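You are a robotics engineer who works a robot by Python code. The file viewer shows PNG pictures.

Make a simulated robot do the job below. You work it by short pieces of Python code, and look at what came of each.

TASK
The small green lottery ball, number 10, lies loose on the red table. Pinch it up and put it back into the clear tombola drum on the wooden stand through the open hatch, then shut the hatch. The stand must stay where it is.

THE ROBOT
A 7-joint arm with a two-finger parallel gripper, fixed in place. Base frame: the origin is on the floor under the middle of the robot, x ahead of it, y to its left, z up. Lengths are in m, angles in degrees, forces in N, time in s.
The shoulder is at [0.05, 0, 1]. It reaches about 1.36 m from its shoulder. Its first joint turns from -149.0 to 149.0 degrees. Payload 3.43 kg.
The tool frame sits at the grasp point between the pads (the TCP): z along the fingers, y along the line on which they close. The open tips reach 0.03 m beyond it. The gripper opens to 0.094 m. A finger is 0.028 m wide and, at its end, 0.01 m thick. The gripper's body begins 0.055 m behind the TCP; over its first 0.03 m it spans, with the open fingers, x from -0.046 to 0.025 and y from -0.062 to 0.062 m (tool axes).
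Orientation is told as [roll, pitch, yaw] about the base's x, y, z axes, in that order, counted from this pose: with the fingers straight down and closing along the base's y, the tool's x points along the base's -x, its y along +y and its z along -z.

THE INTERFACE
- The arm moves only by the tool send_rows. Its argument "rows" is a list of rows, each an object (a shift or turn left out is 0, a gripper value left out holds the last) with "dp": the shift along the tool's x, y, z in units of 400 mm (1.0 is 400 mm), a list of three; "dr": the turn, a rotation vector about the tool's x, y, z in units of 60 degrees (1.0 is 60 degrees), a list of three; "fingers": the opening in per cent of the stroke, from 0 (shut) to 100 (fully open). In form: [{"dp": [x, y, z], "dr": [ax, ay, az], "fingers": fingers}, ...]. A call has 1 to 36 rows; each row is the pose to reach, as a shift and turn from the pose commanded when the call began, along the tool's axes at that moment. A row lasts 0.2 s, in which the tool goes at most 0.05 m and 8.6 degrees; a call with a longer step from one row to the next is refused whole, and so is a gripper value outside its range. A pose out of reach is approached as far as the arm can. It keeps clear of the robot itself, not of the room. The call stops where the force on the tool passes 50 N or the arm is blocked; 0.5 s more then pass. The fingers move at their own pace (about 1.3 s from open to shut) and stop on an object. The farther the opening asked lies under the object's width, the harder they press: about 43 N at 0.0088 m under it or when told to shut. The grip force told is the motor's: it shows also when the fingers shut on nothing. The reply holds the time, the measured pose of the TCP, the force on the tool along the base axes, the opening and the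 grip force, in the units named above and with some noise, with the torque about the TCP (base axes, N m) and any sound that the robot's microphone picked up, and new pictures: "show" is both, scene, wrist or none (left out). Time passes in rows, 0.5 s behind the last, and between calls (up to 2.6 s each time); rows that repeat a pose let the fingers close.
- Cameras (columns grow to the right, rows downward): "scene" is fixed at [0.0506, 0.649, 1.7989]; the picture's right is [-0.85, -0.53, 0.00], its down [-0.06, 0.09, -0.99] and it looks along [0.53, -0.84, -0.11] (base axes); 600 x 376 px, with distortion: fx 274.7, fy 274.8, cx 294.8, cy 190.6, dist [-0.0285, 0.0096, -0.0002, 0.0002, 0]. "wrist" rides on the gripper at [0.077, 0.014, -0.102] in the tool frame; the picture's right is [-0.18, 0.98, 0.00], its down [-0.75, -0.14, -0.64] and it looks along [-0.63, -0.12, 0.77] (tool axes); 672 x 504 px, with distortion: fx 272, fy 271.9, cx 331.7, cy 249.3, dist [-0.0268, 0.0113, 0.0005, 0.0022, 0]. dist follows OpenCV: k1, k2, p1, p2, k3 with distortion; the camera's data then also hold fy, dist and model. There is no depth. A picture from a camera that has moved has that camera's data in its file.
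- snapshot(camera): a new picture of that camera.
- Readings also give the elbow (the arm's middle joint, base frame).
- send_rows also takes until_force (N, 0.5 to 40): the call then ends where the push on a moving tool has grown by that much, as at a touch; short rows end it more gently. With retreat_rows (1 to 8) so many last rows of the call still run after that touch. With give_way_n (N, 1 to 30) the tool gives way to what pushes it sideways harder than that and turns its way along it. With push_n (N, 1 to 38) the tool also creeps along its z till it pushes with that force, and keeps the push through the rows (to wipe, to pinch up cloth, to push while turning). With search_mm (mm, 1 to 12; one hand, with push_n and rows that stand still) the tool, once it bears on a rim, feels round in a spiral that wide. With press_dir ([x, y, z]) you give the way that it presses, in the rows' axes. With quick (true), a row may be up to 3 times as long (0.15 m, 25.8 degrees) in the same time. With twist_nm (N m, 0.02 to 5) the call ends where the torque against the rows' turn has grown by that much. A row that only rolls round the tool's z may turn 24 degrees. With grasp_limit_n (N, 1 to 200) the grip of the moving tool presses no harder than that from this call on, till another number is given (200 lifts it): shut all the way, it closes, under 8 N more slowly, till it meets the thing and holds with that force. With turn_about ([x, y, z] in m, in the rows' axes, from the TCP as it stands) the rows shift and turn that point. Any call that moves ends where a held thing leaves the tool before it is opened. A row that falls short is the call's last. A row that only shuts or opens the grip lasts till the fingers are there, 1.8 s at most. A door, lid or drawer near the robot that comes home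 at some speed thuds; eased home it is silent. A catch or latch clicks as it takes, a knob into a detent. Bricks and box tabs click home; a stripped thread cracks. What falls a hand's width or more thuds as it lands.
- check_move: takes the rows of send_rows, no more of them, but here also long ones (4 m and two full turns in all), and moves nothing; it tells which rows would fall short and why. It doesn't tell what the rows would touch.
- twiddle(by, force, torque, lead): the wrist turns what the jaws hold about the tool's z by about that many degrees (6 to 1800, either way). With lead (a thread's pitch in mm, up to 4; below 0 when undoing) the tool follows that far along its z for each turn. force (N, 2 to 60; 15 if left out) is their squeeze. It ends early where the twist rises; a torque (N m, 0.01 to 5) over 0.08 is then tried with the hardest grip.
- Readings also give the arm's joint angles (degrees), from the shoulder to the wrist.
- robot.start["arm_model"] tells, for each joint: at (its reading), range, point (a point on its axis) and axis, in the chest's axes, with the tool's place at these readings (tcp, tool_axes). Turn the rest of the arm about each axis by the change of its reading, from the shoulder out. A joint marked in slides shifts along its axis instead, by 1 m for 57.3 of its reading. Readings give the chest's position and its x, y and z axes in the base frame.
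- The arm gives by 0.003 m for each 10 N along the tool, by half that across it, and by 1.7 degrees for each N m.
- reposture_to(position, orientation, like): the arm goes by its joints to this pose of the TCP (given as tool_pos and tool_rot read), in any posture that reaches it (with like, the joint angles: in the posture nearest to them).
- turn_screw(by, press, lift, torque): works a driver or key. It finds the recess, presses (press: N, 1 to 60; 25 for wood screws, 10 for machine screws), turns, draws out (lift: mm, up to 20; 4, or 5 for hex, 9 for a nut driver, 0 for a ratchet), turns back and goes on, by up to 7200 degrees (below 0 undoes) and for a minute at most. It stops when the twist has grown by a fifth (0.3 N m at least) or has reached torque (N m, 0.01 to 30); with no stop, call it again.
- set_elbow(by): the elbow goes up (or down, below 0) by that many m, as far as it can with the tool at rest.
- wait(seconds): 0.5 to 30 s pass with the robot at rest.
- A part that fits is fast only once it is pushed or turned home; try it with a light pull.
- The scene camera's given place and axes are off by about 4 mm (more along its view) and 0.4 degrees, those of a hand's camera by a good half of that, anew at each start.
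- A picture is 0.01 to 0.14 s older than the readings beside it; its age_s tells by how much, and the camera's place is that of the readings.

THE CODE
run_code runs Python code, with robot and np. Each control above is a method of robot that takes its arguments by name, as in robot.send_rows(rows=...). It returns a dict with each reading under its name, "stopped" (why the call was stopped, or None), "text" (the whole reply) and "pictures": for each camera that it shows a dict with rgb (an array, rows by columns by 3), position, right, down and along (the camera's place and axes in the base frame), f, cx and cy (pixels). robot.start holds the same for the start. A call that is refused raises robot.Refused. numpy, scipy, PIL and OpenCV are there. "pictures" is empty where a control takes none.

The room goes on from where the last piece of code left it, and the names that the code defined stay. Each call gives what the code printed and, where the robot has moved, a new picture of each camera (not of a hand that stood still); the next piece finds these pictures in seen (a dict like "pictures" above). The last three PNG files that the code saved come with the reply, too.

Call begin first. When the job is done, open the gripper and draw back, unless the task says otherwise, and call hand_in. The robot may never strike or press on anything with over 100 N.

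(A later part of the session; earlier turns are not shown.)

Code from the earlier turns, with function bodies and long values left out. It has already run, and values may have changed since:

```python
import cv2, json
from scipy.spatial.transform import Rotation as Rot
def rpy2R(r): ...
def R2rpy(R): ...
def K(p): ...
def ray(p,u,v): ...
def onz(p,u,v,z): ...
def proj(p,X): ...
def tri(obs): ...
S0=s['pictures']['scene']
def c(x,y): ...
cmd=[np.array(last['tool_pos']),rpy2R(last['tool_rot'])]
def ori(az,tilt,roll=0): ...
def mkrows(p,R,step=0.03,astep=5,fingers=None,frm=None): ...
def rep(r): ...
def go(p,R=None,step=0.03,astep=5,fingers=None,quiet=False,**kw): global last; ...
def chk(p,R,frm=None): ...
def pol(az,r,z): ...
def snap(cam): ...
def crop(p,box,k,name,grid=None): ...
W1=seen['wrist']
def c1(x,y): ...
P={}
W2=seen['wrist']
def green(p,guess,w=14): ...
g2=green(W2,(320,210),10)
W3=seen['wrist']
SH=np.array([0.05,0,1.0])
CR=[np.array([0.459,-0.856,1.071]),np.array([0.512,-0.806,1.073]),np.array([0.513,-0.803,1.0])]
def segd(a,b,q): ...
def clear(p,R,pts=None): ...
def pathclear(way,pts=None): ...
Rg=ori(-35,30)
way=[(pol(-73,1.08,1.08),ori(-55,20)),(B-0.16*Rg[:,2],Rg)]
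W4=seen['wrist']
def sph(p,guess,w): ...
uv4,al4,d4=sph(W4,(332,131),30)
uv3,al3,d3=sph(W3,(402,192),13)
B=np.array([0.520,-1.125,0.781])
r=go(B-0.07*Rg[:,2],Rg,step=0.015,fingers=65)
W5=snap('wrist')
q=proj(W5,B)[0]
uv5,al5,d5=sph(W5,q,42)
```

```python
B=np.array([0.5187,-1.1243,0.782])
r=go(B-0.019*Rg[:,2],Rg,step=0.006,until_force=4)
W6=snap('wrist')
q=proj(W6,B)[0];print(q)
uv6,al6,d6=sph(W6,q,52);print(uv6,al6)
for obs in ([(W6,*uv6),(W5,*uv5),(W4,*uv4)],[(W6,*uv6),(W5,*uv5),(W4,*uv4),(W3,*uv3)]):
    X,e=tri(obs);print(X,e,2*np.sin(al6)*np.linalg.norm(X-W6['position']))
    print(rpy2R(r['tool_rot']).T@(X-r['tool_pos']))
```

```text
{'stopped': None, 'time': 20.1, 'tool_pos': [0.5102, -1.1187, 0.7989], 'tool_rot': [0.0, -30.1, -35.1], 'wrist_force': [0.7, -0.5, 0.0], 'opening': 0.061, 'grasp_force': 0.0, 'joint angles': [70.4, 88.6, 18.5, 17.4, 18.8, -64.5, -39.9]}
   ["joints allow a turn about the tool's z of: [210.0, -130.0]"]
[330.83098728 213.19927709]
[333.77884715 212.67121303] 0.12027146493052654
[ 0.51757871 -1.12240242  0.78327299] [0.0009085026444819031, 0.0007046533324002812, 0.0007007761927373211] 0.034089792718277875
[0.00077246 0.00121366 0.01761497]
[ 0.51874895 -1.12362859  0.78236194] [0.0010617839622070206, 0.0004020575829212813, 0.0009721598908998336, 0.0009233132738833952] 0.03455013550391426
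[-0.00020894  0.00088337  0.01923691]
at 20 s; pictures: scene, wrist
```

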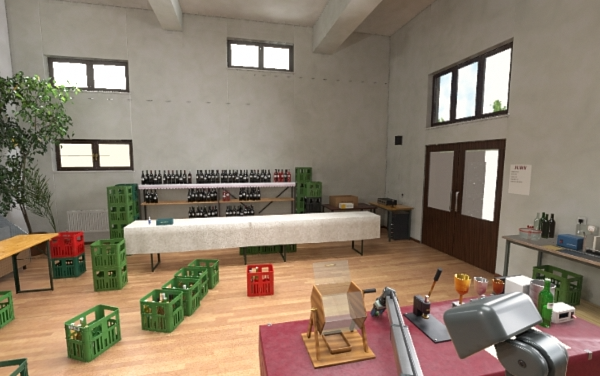

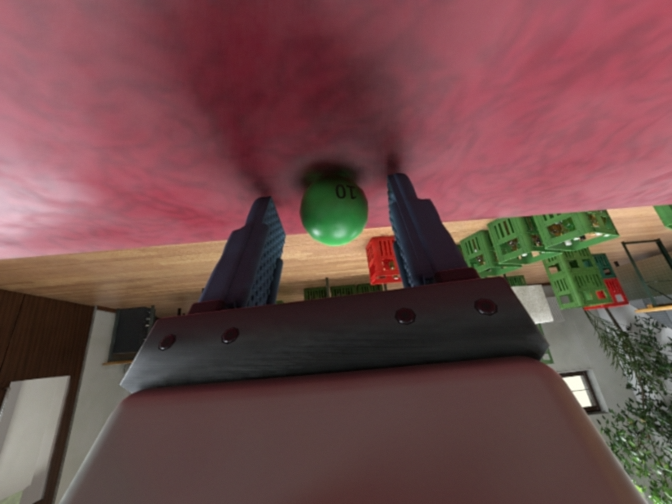

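```python
r=go(cmd[0]+0.001*Rg[:,1],Rg,quiet=True)
r=robot.send_rows(rows=[{'fingers':f} for f in (58,52,47,43,43)],grasp_limit_n=8);rep(r)
r=robot.send_rows(rows=[{'fingers':0}]*5,grasp_limit_n=7);rep(r)
```

```text
{'stopped': None, 'time': 23.2, 'tool_pos': [0.5106, -1.1183, 0.7988], 'tool_rot': [0.0, -30.1, -35.1], 'wrist_force': [-0.4, -1.1, -0.3], 'opening': 0.045, 'grasp_force': 0.1, 'joint angles': [70.4, 88.6, 18.5, 17.4, 18.8, -64.5, -39.9]}
   ['mean force: [-0.02, -0.03, -0.05]', "joints allow a turn about the tool's z of: [210.0, -130.0]"]
{'stopped': None, 'time': 25.2, 'tool_pos': [0.5106, -1.1183, 0.7988], 'tool_rot': [0.0, -30.1, -35.1], 'wrist_force': [0.1, 0.2, -0.4], 'opening': 0.0349, 'grasp_force': 7.6, 'joint angles': [70.4, 88.6, 18.5, 17.4, 18.7, -64.5, -39.9]}
   ['mean force: [-0.08, 0.07, 0.08]', "joints allow a turn about the tool's z of: [210.0, -130.0]"]
at 25 s; pictures: scene, wrist
```

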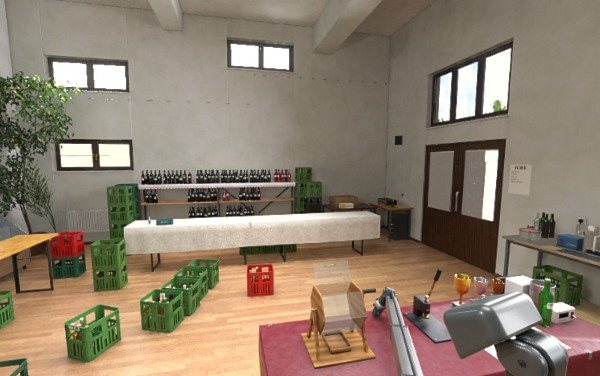

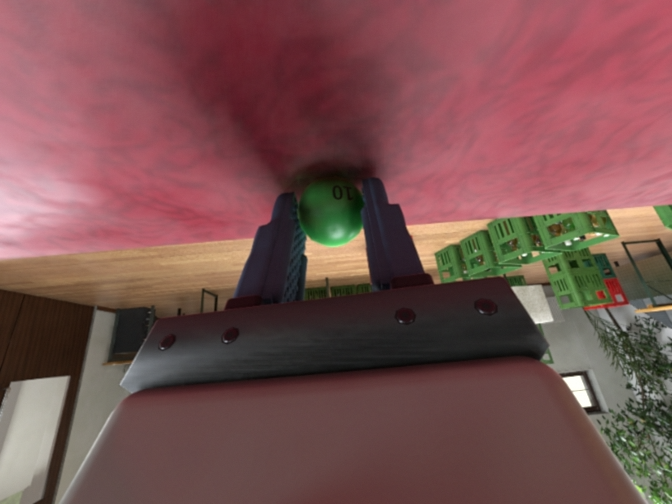

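```python
r=go(B-0.045*Rg[:,2],Rg,step=0.008,grasp_limit_n=10)
r=go(B-0.16*Rg[:,2],Rg,step=0.02)
```

```text
{'stopped': None, 'time': 26.5, 'tool_pos': [0.5011, -1.1114, 0.8223], 'tool_rot': [0.0, -30.1, -35.1], 'wrist_force': [-0.1, 0.0, 0.6], 'opening': 0.0349, 'grasp_force': 7.6, 'joint angles': [70.8, 89.7, 18.2, 17.1, 18.8, -65.7, -39.9]}
   ["joints allow a turn about the tool's z of: [210.0, -130.0]"]
{'stopped': None, 'time': 28.1, 'tool_pos': [0.4523, -1.0777, 0.9212], 'tool_rot': [0.0, -30.1, -35.1], 'wrist_force': [-0.7, 0.3, 0.1], 'opening': 0.0349, 'grasp_force': 7.6, 'joint angles': [72.6, 95.0, 16.9, 15.9, 18.8, -71.3, -39.9]}
   ["joints allow a turn about the tool's z of: [210.0, -130.0]"]
at 28 s; pictures: scene, wrist
```

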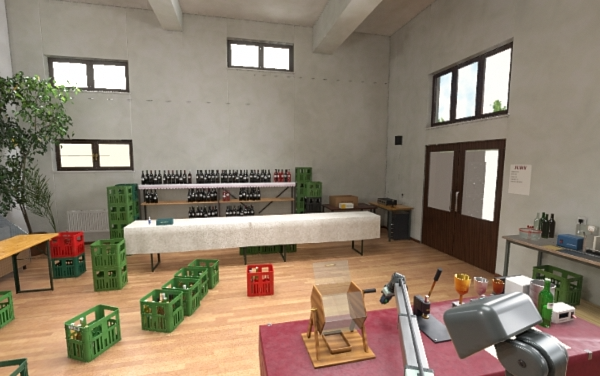

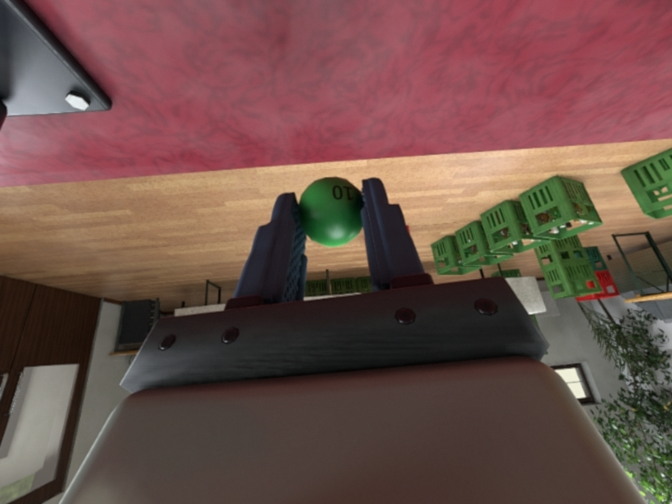

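```python
way=[(pol(-73,1.08,1.08),ori(-55,20)),(pol(-72,0.84,1.23),ori(-60,10)),(pol(-62,0.76,1.25),ori(-45,12))]
pathclear(way)
for p,R in way: r=go(p,R,step=0.025)
W7=snap('wrist')
```

```text
arm,hand,cam [0.134 0.187 0.162] len 1.075
arm,hand,cam [0.234 0.158 0.182] len 1.05
arm,hand,cam [0.4   0.224 0.34 ] len 0.912
{'stopped': None, 'time': 30.1, 'tool_pos': [0.3665, -1.0321, 1.0819], 'tool_rot': [-0.3, -20.0, -54.7], 'wrist_force': [0.0, -0.3, 0.1], 'opening': 0.0348, 'grasp_force': 8.0, 'joint angles': [74.1, 104.8, 16.2, 15.3, 6.3, -85.8, -18.8]}
   ["joints allow a turn about the tool's z of: [190.0, -150.0]"]
{'stopped': None, 'time': 32.8, 'tool_pos': [0.3093, -0.7977, 1.2299], 'tool_rot': [-0.1, -10.0, -60.1], 'wrist_force': [0.2, -0.3, -0.1], 'opening': 0.0348, 'grasp_force': 7.9, 'joint angles': [72.5, 118.0, 12.2, 11.3, 2.1, -108.2, -11.5]}
   ["joints allow a turn about the tool's z of: [180.0, -160.0]"]
{'stopped': None, 'time': 34.6, 'tool_pos': [0.4079, -0.6716, 1.2508], 'tool_rot': [-0.1, -11.8, -44.9], 'wrist_force': [0.7, 0.4, 0.2], 'opening': 0.0348, 'grasp_force': 7.8, 'joint angles': [62.9, 121.7, 10.4, 9.5, 3.7, -110.4, -16.3]}
   ["joints allow a turn about the tool's z of: [180.0, -150.0]"]
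at 35 s; pictures: scene, wrist
```

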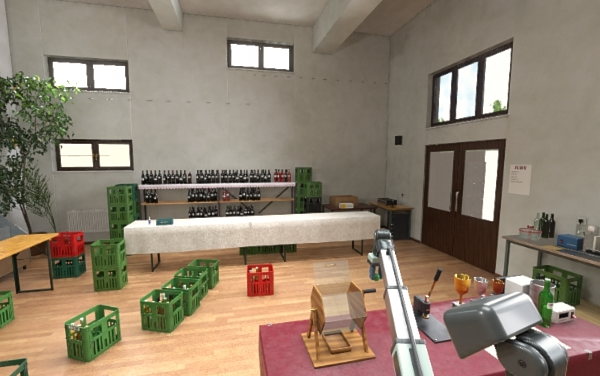

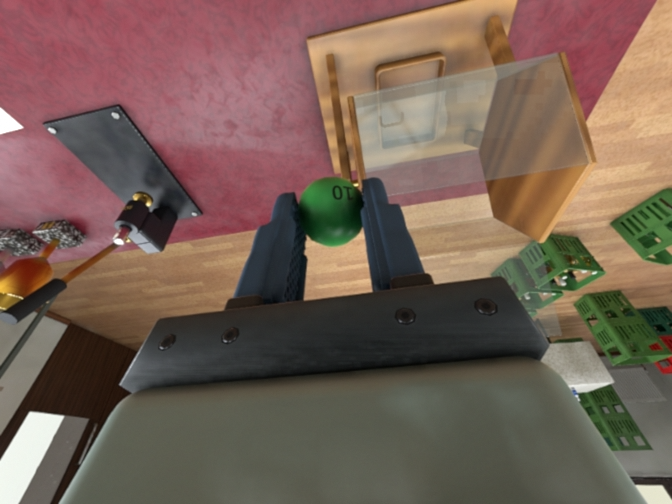

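```python
r=go([0.53,-0.60,1.25],ori(-45,12),step=0.025); robot.wait(seconds=0.5); W8=snap('wrist')
r=go([0.615,-0.69,1.26],ori(-45,12),step=0.025); robot.wait(seconds=0.5); W9=snap('wrist')
crop(W8,(0,0,672,400),2,'a.png');crop(W9,(0,0,672,400),2,'b.png')
```

```text
{'stopped': None, 'time': 36.2, 'tool_pos': [0.5327, -0.6, 1.2504], 'tool_rot': [-0.2, -11.8, -45.1], 'wrist_force': [0.3, 0.1, 0.5], 'opening': 0.0348, 'grasp_force': 7.6, 'joint angles': [51.6, 121.5, 10.6, 9.8, 1.3, -109.7, -6.0]}
   ["joints allow a turn about the tool's z of: [170.0, -160.0]"]
{'stopped': None, 'time': 38.1, 'tool_pos': [0.6156, -0.6917, 1.2594], 'tool_rot': [0.0, -11.8, -45.0], 'wrist_force': [-0.4, 0.5, 0.3], 'opening': 0.0348, 'grasp_force': 7.3, 'joint angles': [51.0, 118.1, 13.8, 13.0, 1.2, -106.4, -5.5]}
   ["joints allow a turn about the tool's z of: [170.0, -160.0]"]
at 39 s; pictures: scene, wrist, a.png, b.png
```

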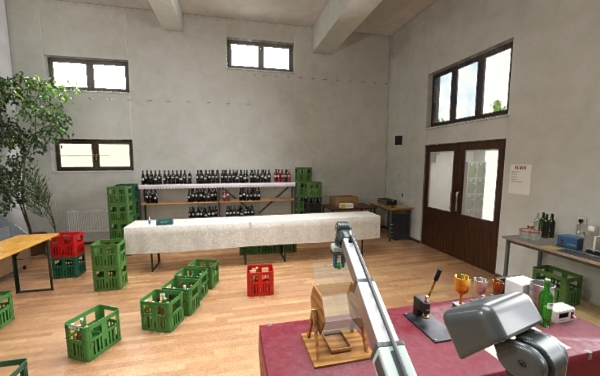

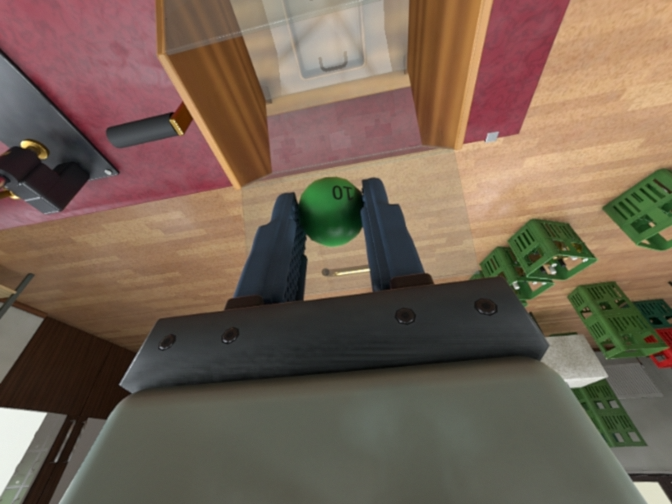

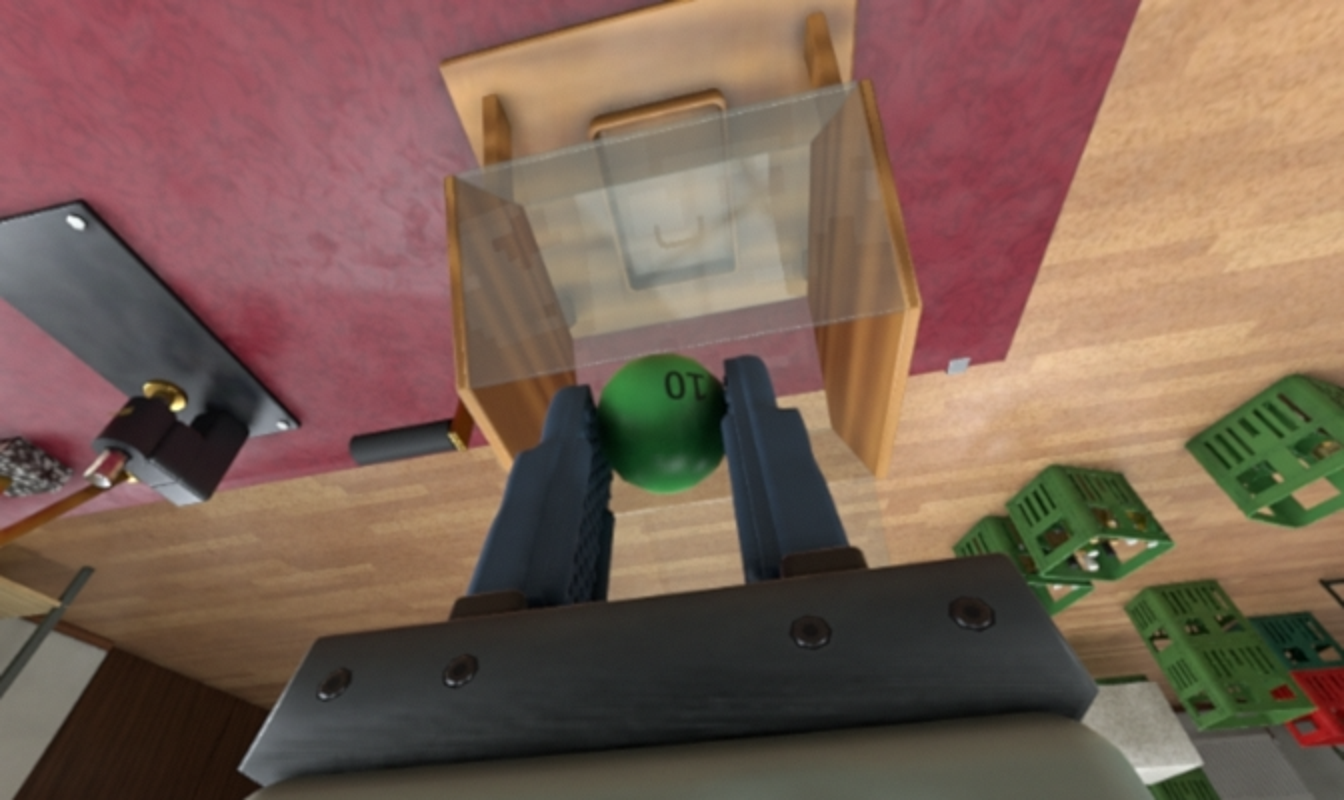

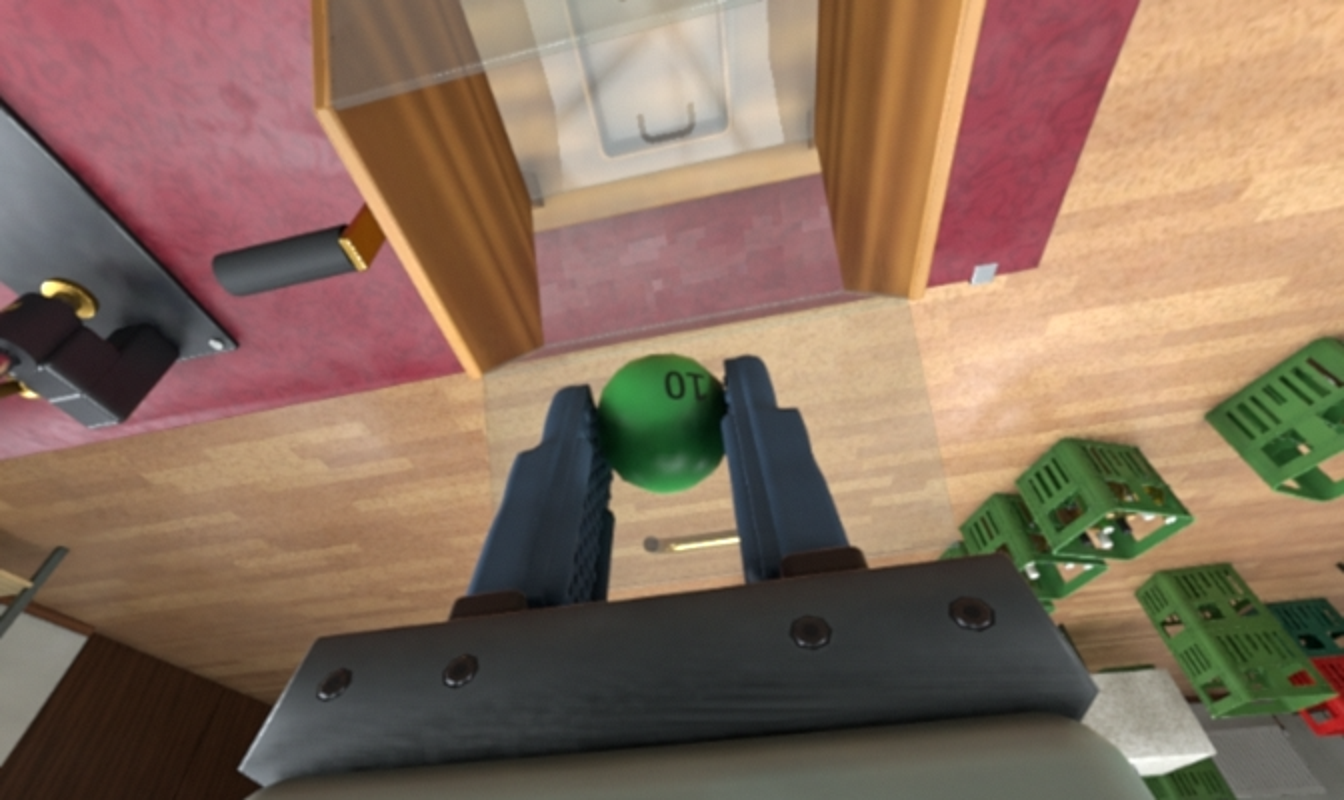

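```python
def h(x,y): return (x+.5)/2-.5,(y+.5)/2-.5
def c2(x,y): return 290+(x+.5)/4-.5,(y+.5)/4-.5
obs={
'frontR':[(W8,*h(464,390)),(W9,*h(323,110)),(W2,*c2(398,920)),(W1,*c1(0,735))],
'frontL':[(W8,*h(913,305)),(W2,*c2(1155,686)),(W7,592,163),(W1,*c1(335,643))],
'hingeR':[(W9,*h(476,376)),(W2,*c2(478,1042)),(W1,*c1(250,812))],
'hingeL':[(W8,*h(881,475)),(W9,*h(917,298)),(W2,*c2(1068,897)),(W7,542,242),(W1,*c1(540,750))],
'midR':[(W8,*h(451,177)),(W7,351,97),(W2,*c2(300,588))],
'midL':[(W8,*h(866,81)),(W7,562,53),(W2,*c2(1031,272)),(W1,*c1(274,372))],
'b3':[(W8,*h(441,66)),(W7,307,39),(W2,*c2(124,292)),(W1,*c1(14,224))],
'hatchtopL':[(W9,*h(955,545)),(W2,*c2(1118,1107))],
'handleR':[(W9,*h(652,545)),(W2,*c2(568,1128))],
}
Q={}
for n,o in obs.items():
    X,e=tri(o);Q[n]=X;print(n,X.round(4),np.round(e,4))
ax=(Q['frontL']-Q['frontR'])+(Q['hingeL']-Q['hingeR']);print(np.linalg.norm(ax)/2,np.degrees(np.arctan2(ax[1],ax[0])))
C=(Q['frontL']+Q['frontR']+Q['hingeL']+Q['hingeR'])/4;print(C)
A=np.array([ax[0],ax[1],0]);A/=np.linalg.norm(A);F=np.array([A[1],-A[0],0])
def loc(X): return np.array([(X-C)@A,(X-C)@F,X[2]])
def wor(a,f,z): return np.array([C[0],C[1],0])+a*A+f*F+np.array([0,0,z])
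for n,X in Q.items(): print(n,loc(X).round(4))
print(loc(P['hatchR']))
```

```text
frontR [ 0.5004 -0.7328  1.1095] [0.0006 0.0016 0.0005 0.0019]
frontL [ 0.6588 -0.5703  1.1093] [0.0006 0.0008 0.0003 0.0008]
hingeR [ 0.5888 -0.8196  1.109 ] [0.0012 0.0011 0.0007]
hingeL [ 0.7497 -0.6586  1.1093] [0.0006 0.0003 0.0008 0.0008 0.0005]
midR [ 0.4552 -0.6868  1.0002] [0.0005 0.0002 0.0003]
midL [ 0.6155 -0.5255  1.0002] [0.0004 0.0005 0.0009 0.0011]
b3 [ 0.4079 -0.7186  0.7712] [0.0007 0.001  0.0009 0.0006]
hatchtopL [ 0.9042 -0.7548  1.1458] [0.0032 0.0032]
handleR [ 0.7974 -0.9908  1.0592] [0.0175 0.0175]
0.2272976640173661 45.381334141006505
[ 0.62443782 -0.69529998  1.10925933]
frontR [-0.1138 -0.062   1.1095]
frontL [ 0.1131 -0.0634  1.1093]
hingeR [-0.1135  0.062   1.109 ]
hingeL [0.1142 0.0634 1.1093]
midR [-0.1128 -0.1264  1.0002]
midL [ 0.1146 -0.1256  1.0002]
b3 [-0.1687 -0.1378  0.7712]
hatchtopL [0.1542 0.241  1.1458]
handleR [-0.0888  0.3307  1.0592]
[-0.1131309   0.11836629  1.2120729 ]
at 39 s; pictures: none, as the robot has not moved
```

```python
chk(wor(0.24,0.02,1.23),ori(-110,25))
r=go(wor(0.24,0.02,1.23),ori(-110,25),step=0.025); robot.wait(seconds=0.5); W10=snap('wrist')
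crop(W10,(150,0,600,330),3,'a.png')
```

```text
every row is in reach
{'stopped': None, 'time': 41.8, 'tool_pos': [0.8079, -0.537, 1.2299], 'tool_rot': [0.1, -24.9, -109.9], 'wrist_force': [-0.8, 0.3, 0.8], 'opening': 0.0348, 'grasp_force': 7.7, 'joint angles': [30.3, 114.3, 14.7, 13.9, -25.8, -107.7, 70.3]}
   ["joints allow a turn about the tool's z of: [100.0, -70.0]"]
at 42 s; pictures: scene, wrist, a.png
```

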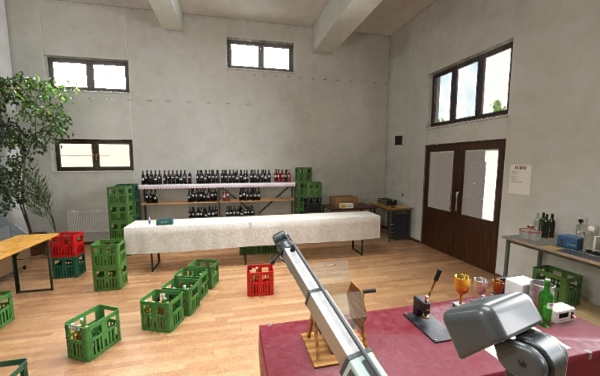

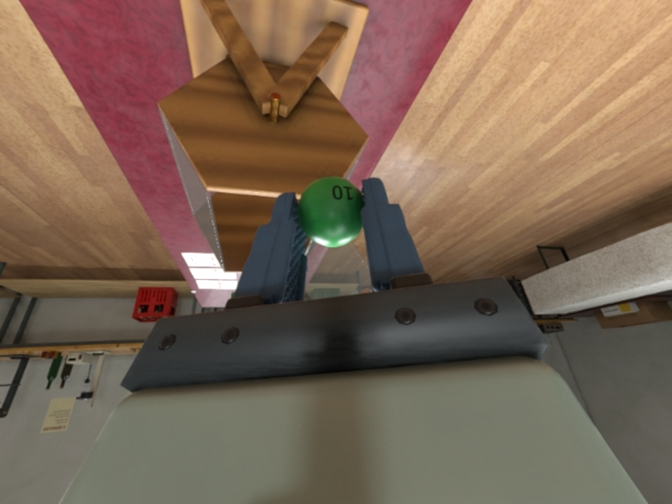

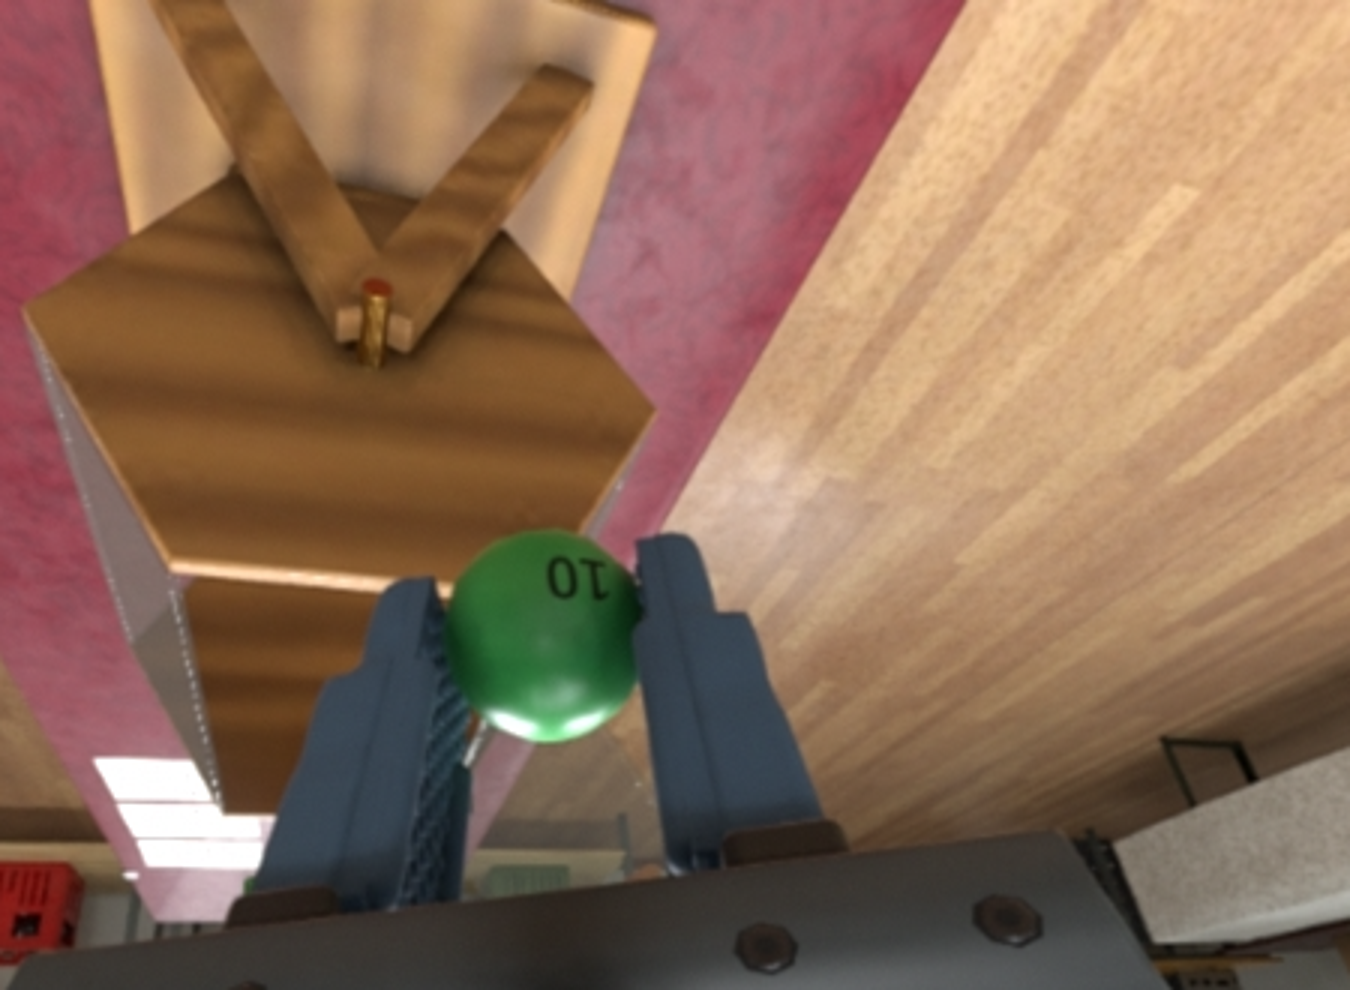

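```python
mid=np.array([0.58,0.30,1.53]); y=S0['position']-mid; y/=np.linalg.norm(y)
z=np.array([y[1],-y[0],0]);z/=np.linalg.norm(z); x=np.cross(y,z)
Rv=np.stack([x,y,z],1);print(Rv)
pv=mid+0.09*z
way=[(pol(-25,0.8,1.33),ori(-45,40)),(pol(5,0.75,1.47),ori(15,70)),(pv,Rv)]
f=None
for p,R in way:
    chk(p,R); r=go(p,R,step=0.035,astep=6)
robot.wait(seconds=0.5)
def avg(cam,n=6):
    ps=[snap(cam) for i in range(n)]; p=dict(ps[-1]); p['rgb']=np.mean([q['rgb'] for q in ps],0).astype(np.uint8); return p
def toolgrid(p,r,box,k,name,axes=(0,2),rng=((-0.08,0.14),(-0.26,0.04))):
    from PIL import ImageDraw
    im=crop(p,box,k,name);d=ImageDraw.Draw(im);R=rpy2R(r['tool_rot']);t=np.array(r['tool_pos'])
    for a in np.arange(rng[0][0],rng[0][1]+1e-6,0.02):
        for b in np.arange(rng[1][0],rng[1][1]+1e-6,0.02):
            X=t+R[:,axes[0]]*a+R[:,axes[1]]*b;u,v=(proj(p,X)[0]+.5-box[:2])*k
            col=(255,0,0) if abs(a)<1e-6 or abs(b)<1e-6 else ((0,255,255) if abs(abs(a)-0.1)<1e-6 or abs(b+0.1)<1e-6 or abs(b+0.2)<1e-6 else (255,255,0))
            d.ellipse((u-2,v-2,u+2,v+2),fill=col)
    im.save(name)
SA=avg('scene');rA=r
u,v=proj(SA,mid)[0].astype(int);toolgrid(SA,r,(u-90,v-60,u+90,v+75),7,'a.png')
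```

```text
[[-0.32596174 -0.76864207  0.55039832]
 [ 0.214886    0.5067172   0.8349022 ]
 [-0.92063725  0.39041907  0.        ]]
every row is in reach
{'stopped': None, 'time': 45.1, 'tool_pos': [0.7753, -0.3378, 1.331], 'tool_rot': [0.0, -39.8, -45.1], 'wrist_force': [0.5, -0.9, -0.1], 'opening': 0.0348, 'grasp_force': 8.0, 'joint angles': [21.3, 125.4, 10.0, 9.3, -15.0, -88.1, 19.2]}
   ["joints allow a turn about the tool's z of: [150.0, -190.0]"]
every row is in reach
{'stopped': None, 'time': 48.4, 'tool_pos': [0.7981, 0.0658, 1.4702], 'tool_rot': [-0.3, -69.7, 15.4], 'wrist_force': [-0.4, -0.8, 0.3], 'opening': 0.0348, 'grasp_force': 7.2, 'joint angles': [-1.7, 133.5, 8.4, 7.8, 13.8, -64.9, -10.7]}
   ["joints allow a turn about the tool's z of: [180.0, -160.0]"]
every row is in reach
{'stopped': None, 'time': 51.2, 'tool_pos': [0.6309, 0.3752, 1.5311], 'tool_rot': [89.6, -66.9, -33.0], 'wrist_force': [0.4, 1.1, -0.2], 'opening': 0.0348, 'grasp_force': 8.1, 'joint angles': [-23.9, 135.9, 7.1, 6.6, 41.7, -54.3, -4.5]}
   ["joints allow a turn about the tool's z of: [170.0, -160.0]"]
at 52 s; pictures: scene, wrist, a.png
```

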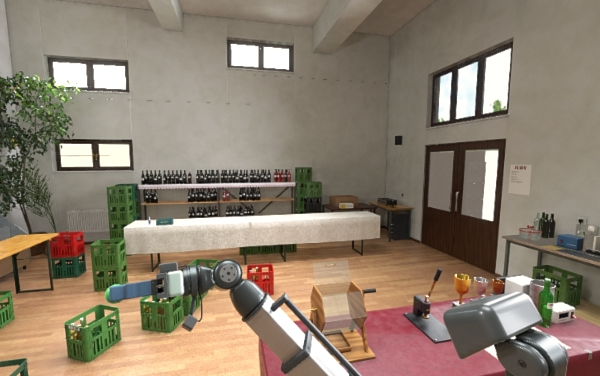

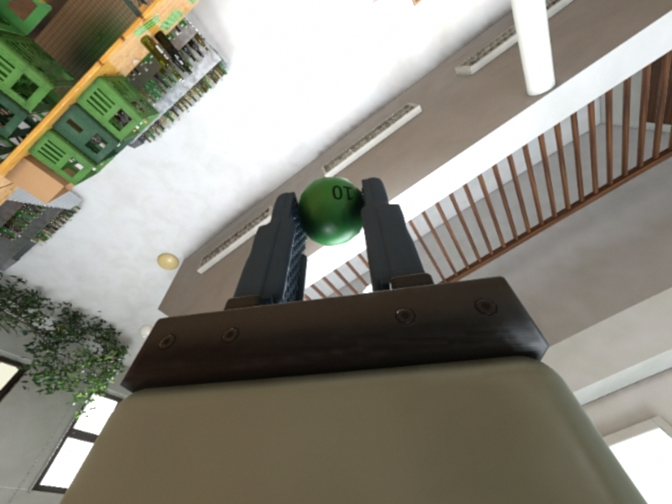

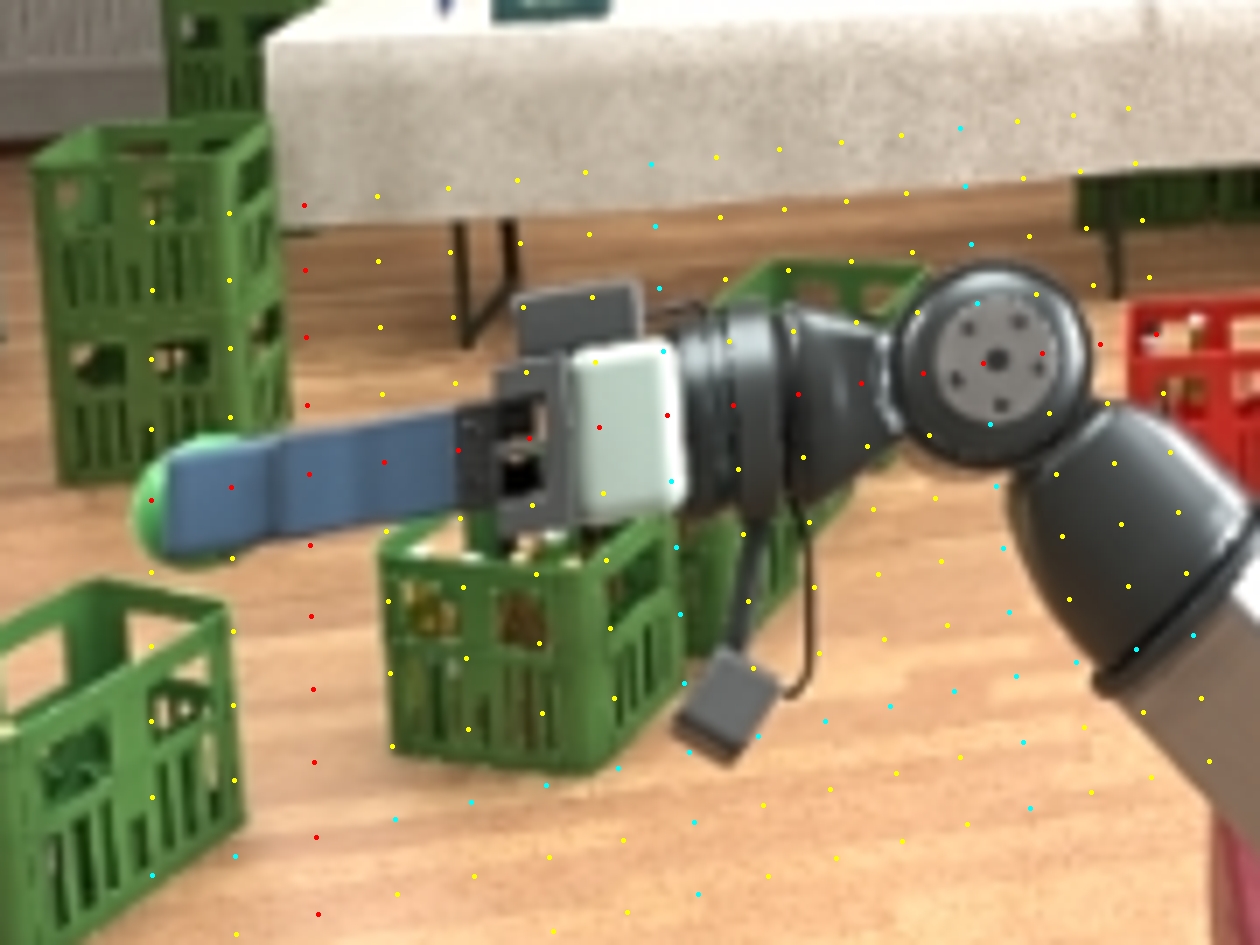

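```python
Rv2=Rv@Rot.from_euler('z',-90,degrees=True).as_matrix()
chk(pv,Rv2); r=go(pv,Rv2,astep=7); robot.wait(seconds=0.5)
SB=avg('scene');rB=r
toolgrid(SB,r,(u-90,v-60,u+90,v+75),7,'a.png',axes=(1,2),rng=((-0.1,0.1),(-0.26,0.04)))
```

```text
every row is in reach
{'stopped': None, 'time': 54.7, 'tool_pos': [0.6301, 0.3749, 1.5294], 'tool_rot': [-89.7, -23.0, 146.5], 'wrist_force': [0.1, 0.3, -0.1], 'opening': 0.0348, 'grasp_force': 8.1, 'joint angles': [-23.9, 135.9, 7.1, 6.6, 41.7, -54.3, -94.6]}
   ["joints allow a turn about the tool's z of: [260.0, -70.0]"]
at 55 s; pictures: scene, wrist, a.png
```

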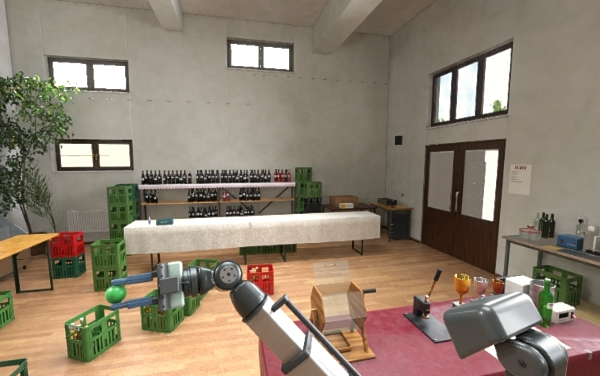

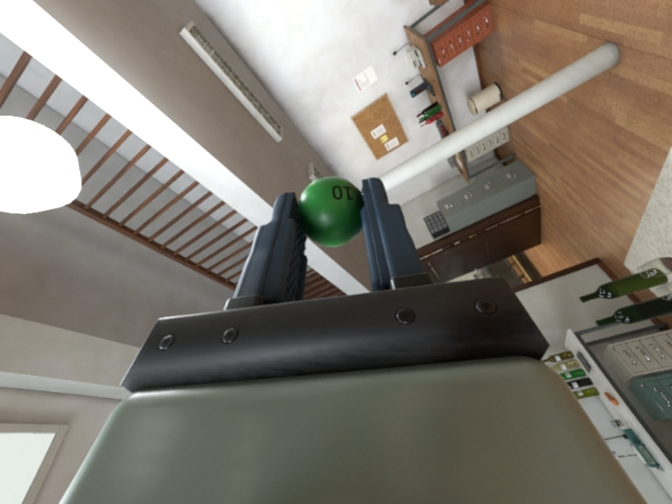

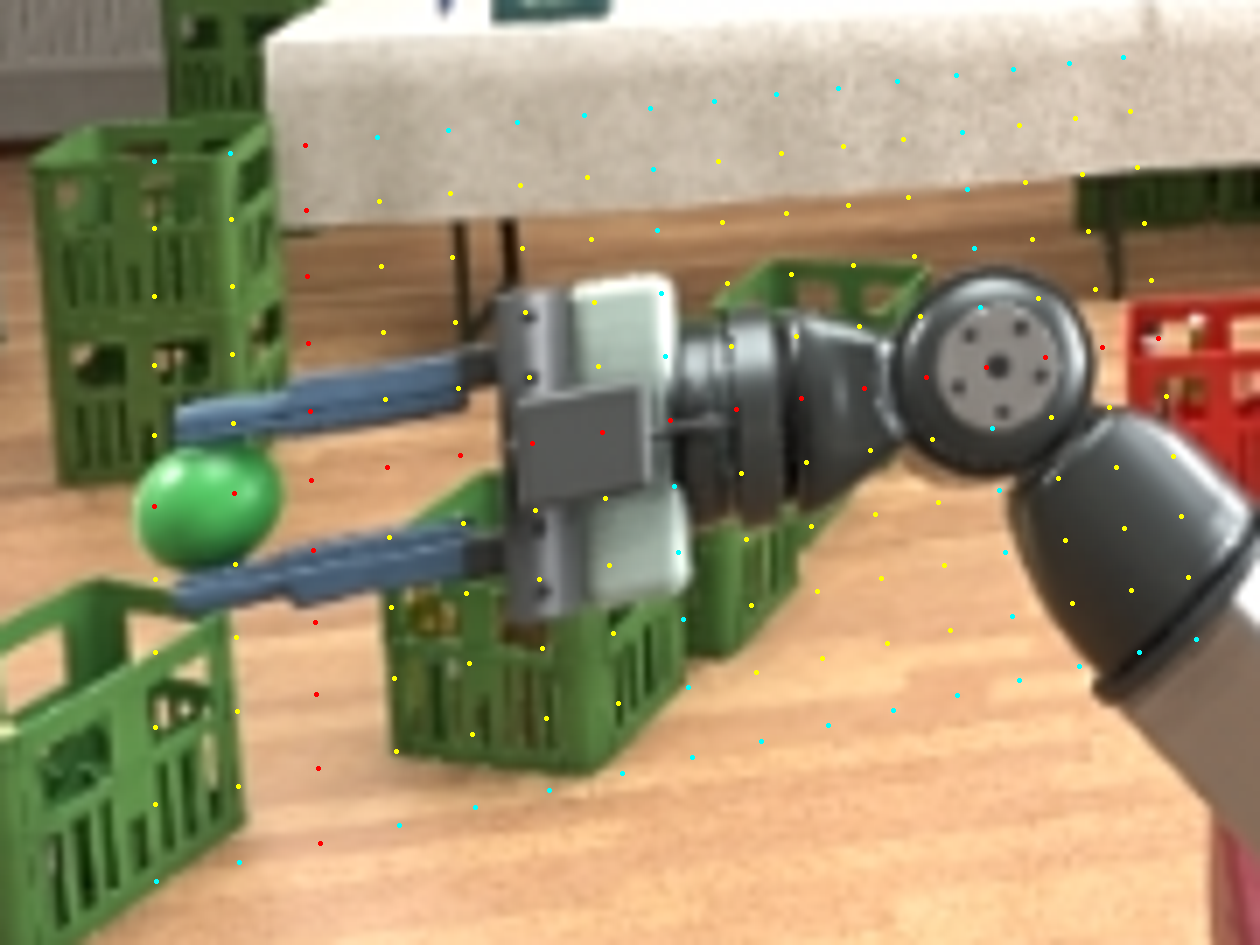

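```python
azA=np.degrees(np.arctan2(A[1],A[0]))
Rin=ori(azA-180,0)
way=[(pv,Rv),(pol(5,0.75,1.47),ori(15,70)),(pol(-25,0.8,1.33),ori(-45,40)),(wor(0.02,-0.08,1.24),ori(-60,15)),(wor(-0.027,-0.04,1.19),Rin),(wor(-0.027,0,1.17),Rin)]
for p,R in way:
    chk(p,R); r=go(p,R,step=0.03,astep=6,quiet=True)
    if r['stopped']: break
rep(r); robot.wait(seconds=0.5); W11=snap('wrist')
from PIL import ImageDraw
def overlay(p,box,k,name,lines):
    im=crop(p,box,k,name);d=ImageDraw.Draw(im)
    for a,b,col in lines:
        pts=np.array([a+(b-a)*t for t in np.linspace(0,1,25)])
        pts=pts[((pts-p['position'])@p['along'])/np.linalg.norm(pts-p['position'],axis=1)>0.45]
        if len(pts)==0: continue
        for u,v in (proj(p,pts)+.5-np.array(box[:2]))*k: d.ellipse((u-1.5,v-1.5,u+1.5,v+1.5),fill=col)
    im.save(name)
def drumlines():
    L=[]
    hx=[(0.126*np.cos(np.radians(t)),1.0+0.126*np.sin(np.radians(t))) for t in range(0,420,60)]
    for i in range(6):
        for a in (-0.1135,0.1135): L.append((wor(a,*hx[i]),wor(a,*hx[i+1]),(0,255,255)))
        L.append((wor(-0.1135,*hx[i]),wor(0.1135,*hx[i]),(255,255,0)))
    return L
overlay(W11,(0,0,672,400),2,'a.png',drumlines())
```

```text
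every row is in reach
every row is in reach
every row is in reach
every row is in reach
every row is in reach
every row is in reach
{'stopped': None, 'time': 71.9, 'tool_pos': [0.6054, -0.7153, 1.1694], 'tool_rot': [-0.4, -0.2, -134.6], 'wrist_force': [0.8, 0.1, -0.2], 'opening': 0.0348, 'grasp_force': 7.8, 'joint angles': [52.1, 112.2, 13.9, 13.6, -0.3, -112.5, 82.4]}
   ["joints allow a turn about the tool's z of: [90.0, -70.0]"]
at 72 s; pictures: scene, wrist, a.png
```

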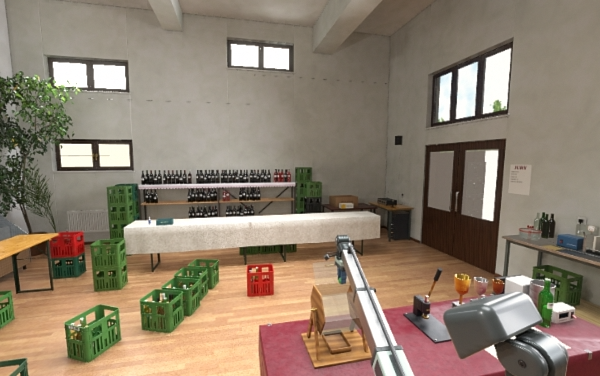

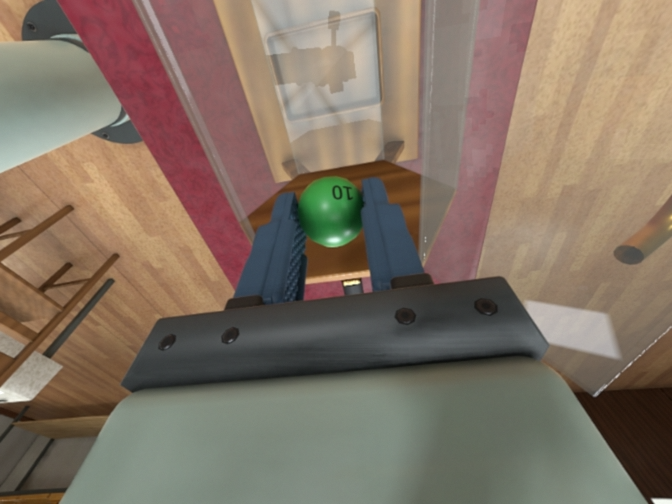

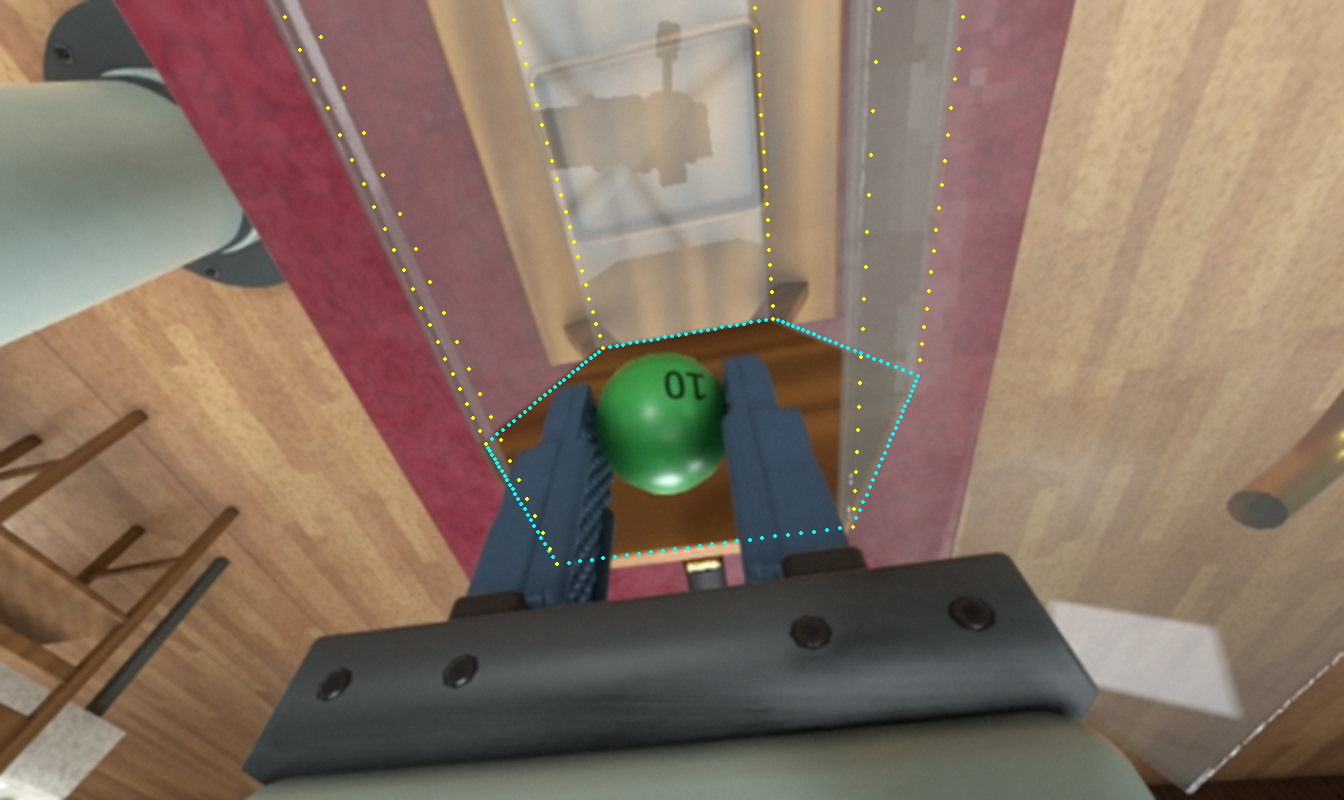

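```python
def ona(p,u,v,a):
    o,d=ray(p,u,v); t=(a-(o-C)@A)/(d@A); return loc(o+t*d)
print('hatch corner',ona(W11,*h(1190,792),-0.109))
for q in [(843,300),(846,100),(300,10),(320,10),(275,10)]: print(loc(onz(W11,*h(*q),1.109)))
r=go(wor(-0.027,-0.001,1.075),Rin,step=0.01,until_force=3)
W12=snap('wrist');S12=avg('scene')
overlay(W12,(0,0,672,504),2,'a.png',drumlines())
crop(S12,(290,230,410,376),7,'b.png')
```

```text
hatch corner [-0.109       0.11492022  1.21770659]
[-0.01832507  0.056915    1.109     ]
[0.03160229 0.05647904 1.109     ]
[ 0.07125201 -0.06497209  1.109     ]
[ 0.07041884 -0.06050912  1.109     ]
[ 0.07228534 -0.0705502   1.109     ]
{'stopped': None, 'time': 76.6, 'tool_pos': [0.6052, -0.7136, 1.0769], 'tool_rot': [-0.4, -0.2, -134.6], 'wrist_force': [-0.1, 0.1, -0.6], 'opening': 0.0348, 'grasp_force': 7.2, 'joint angles': [52.1, 106.9, 13.0, 12.6, -0.3, -107.2, 82.4]}
   ["joints allow a turn about the tool's z of: [90.0, -250.0]"]
at 77 s; pictures: scene, wrist, a.png, b.png
```

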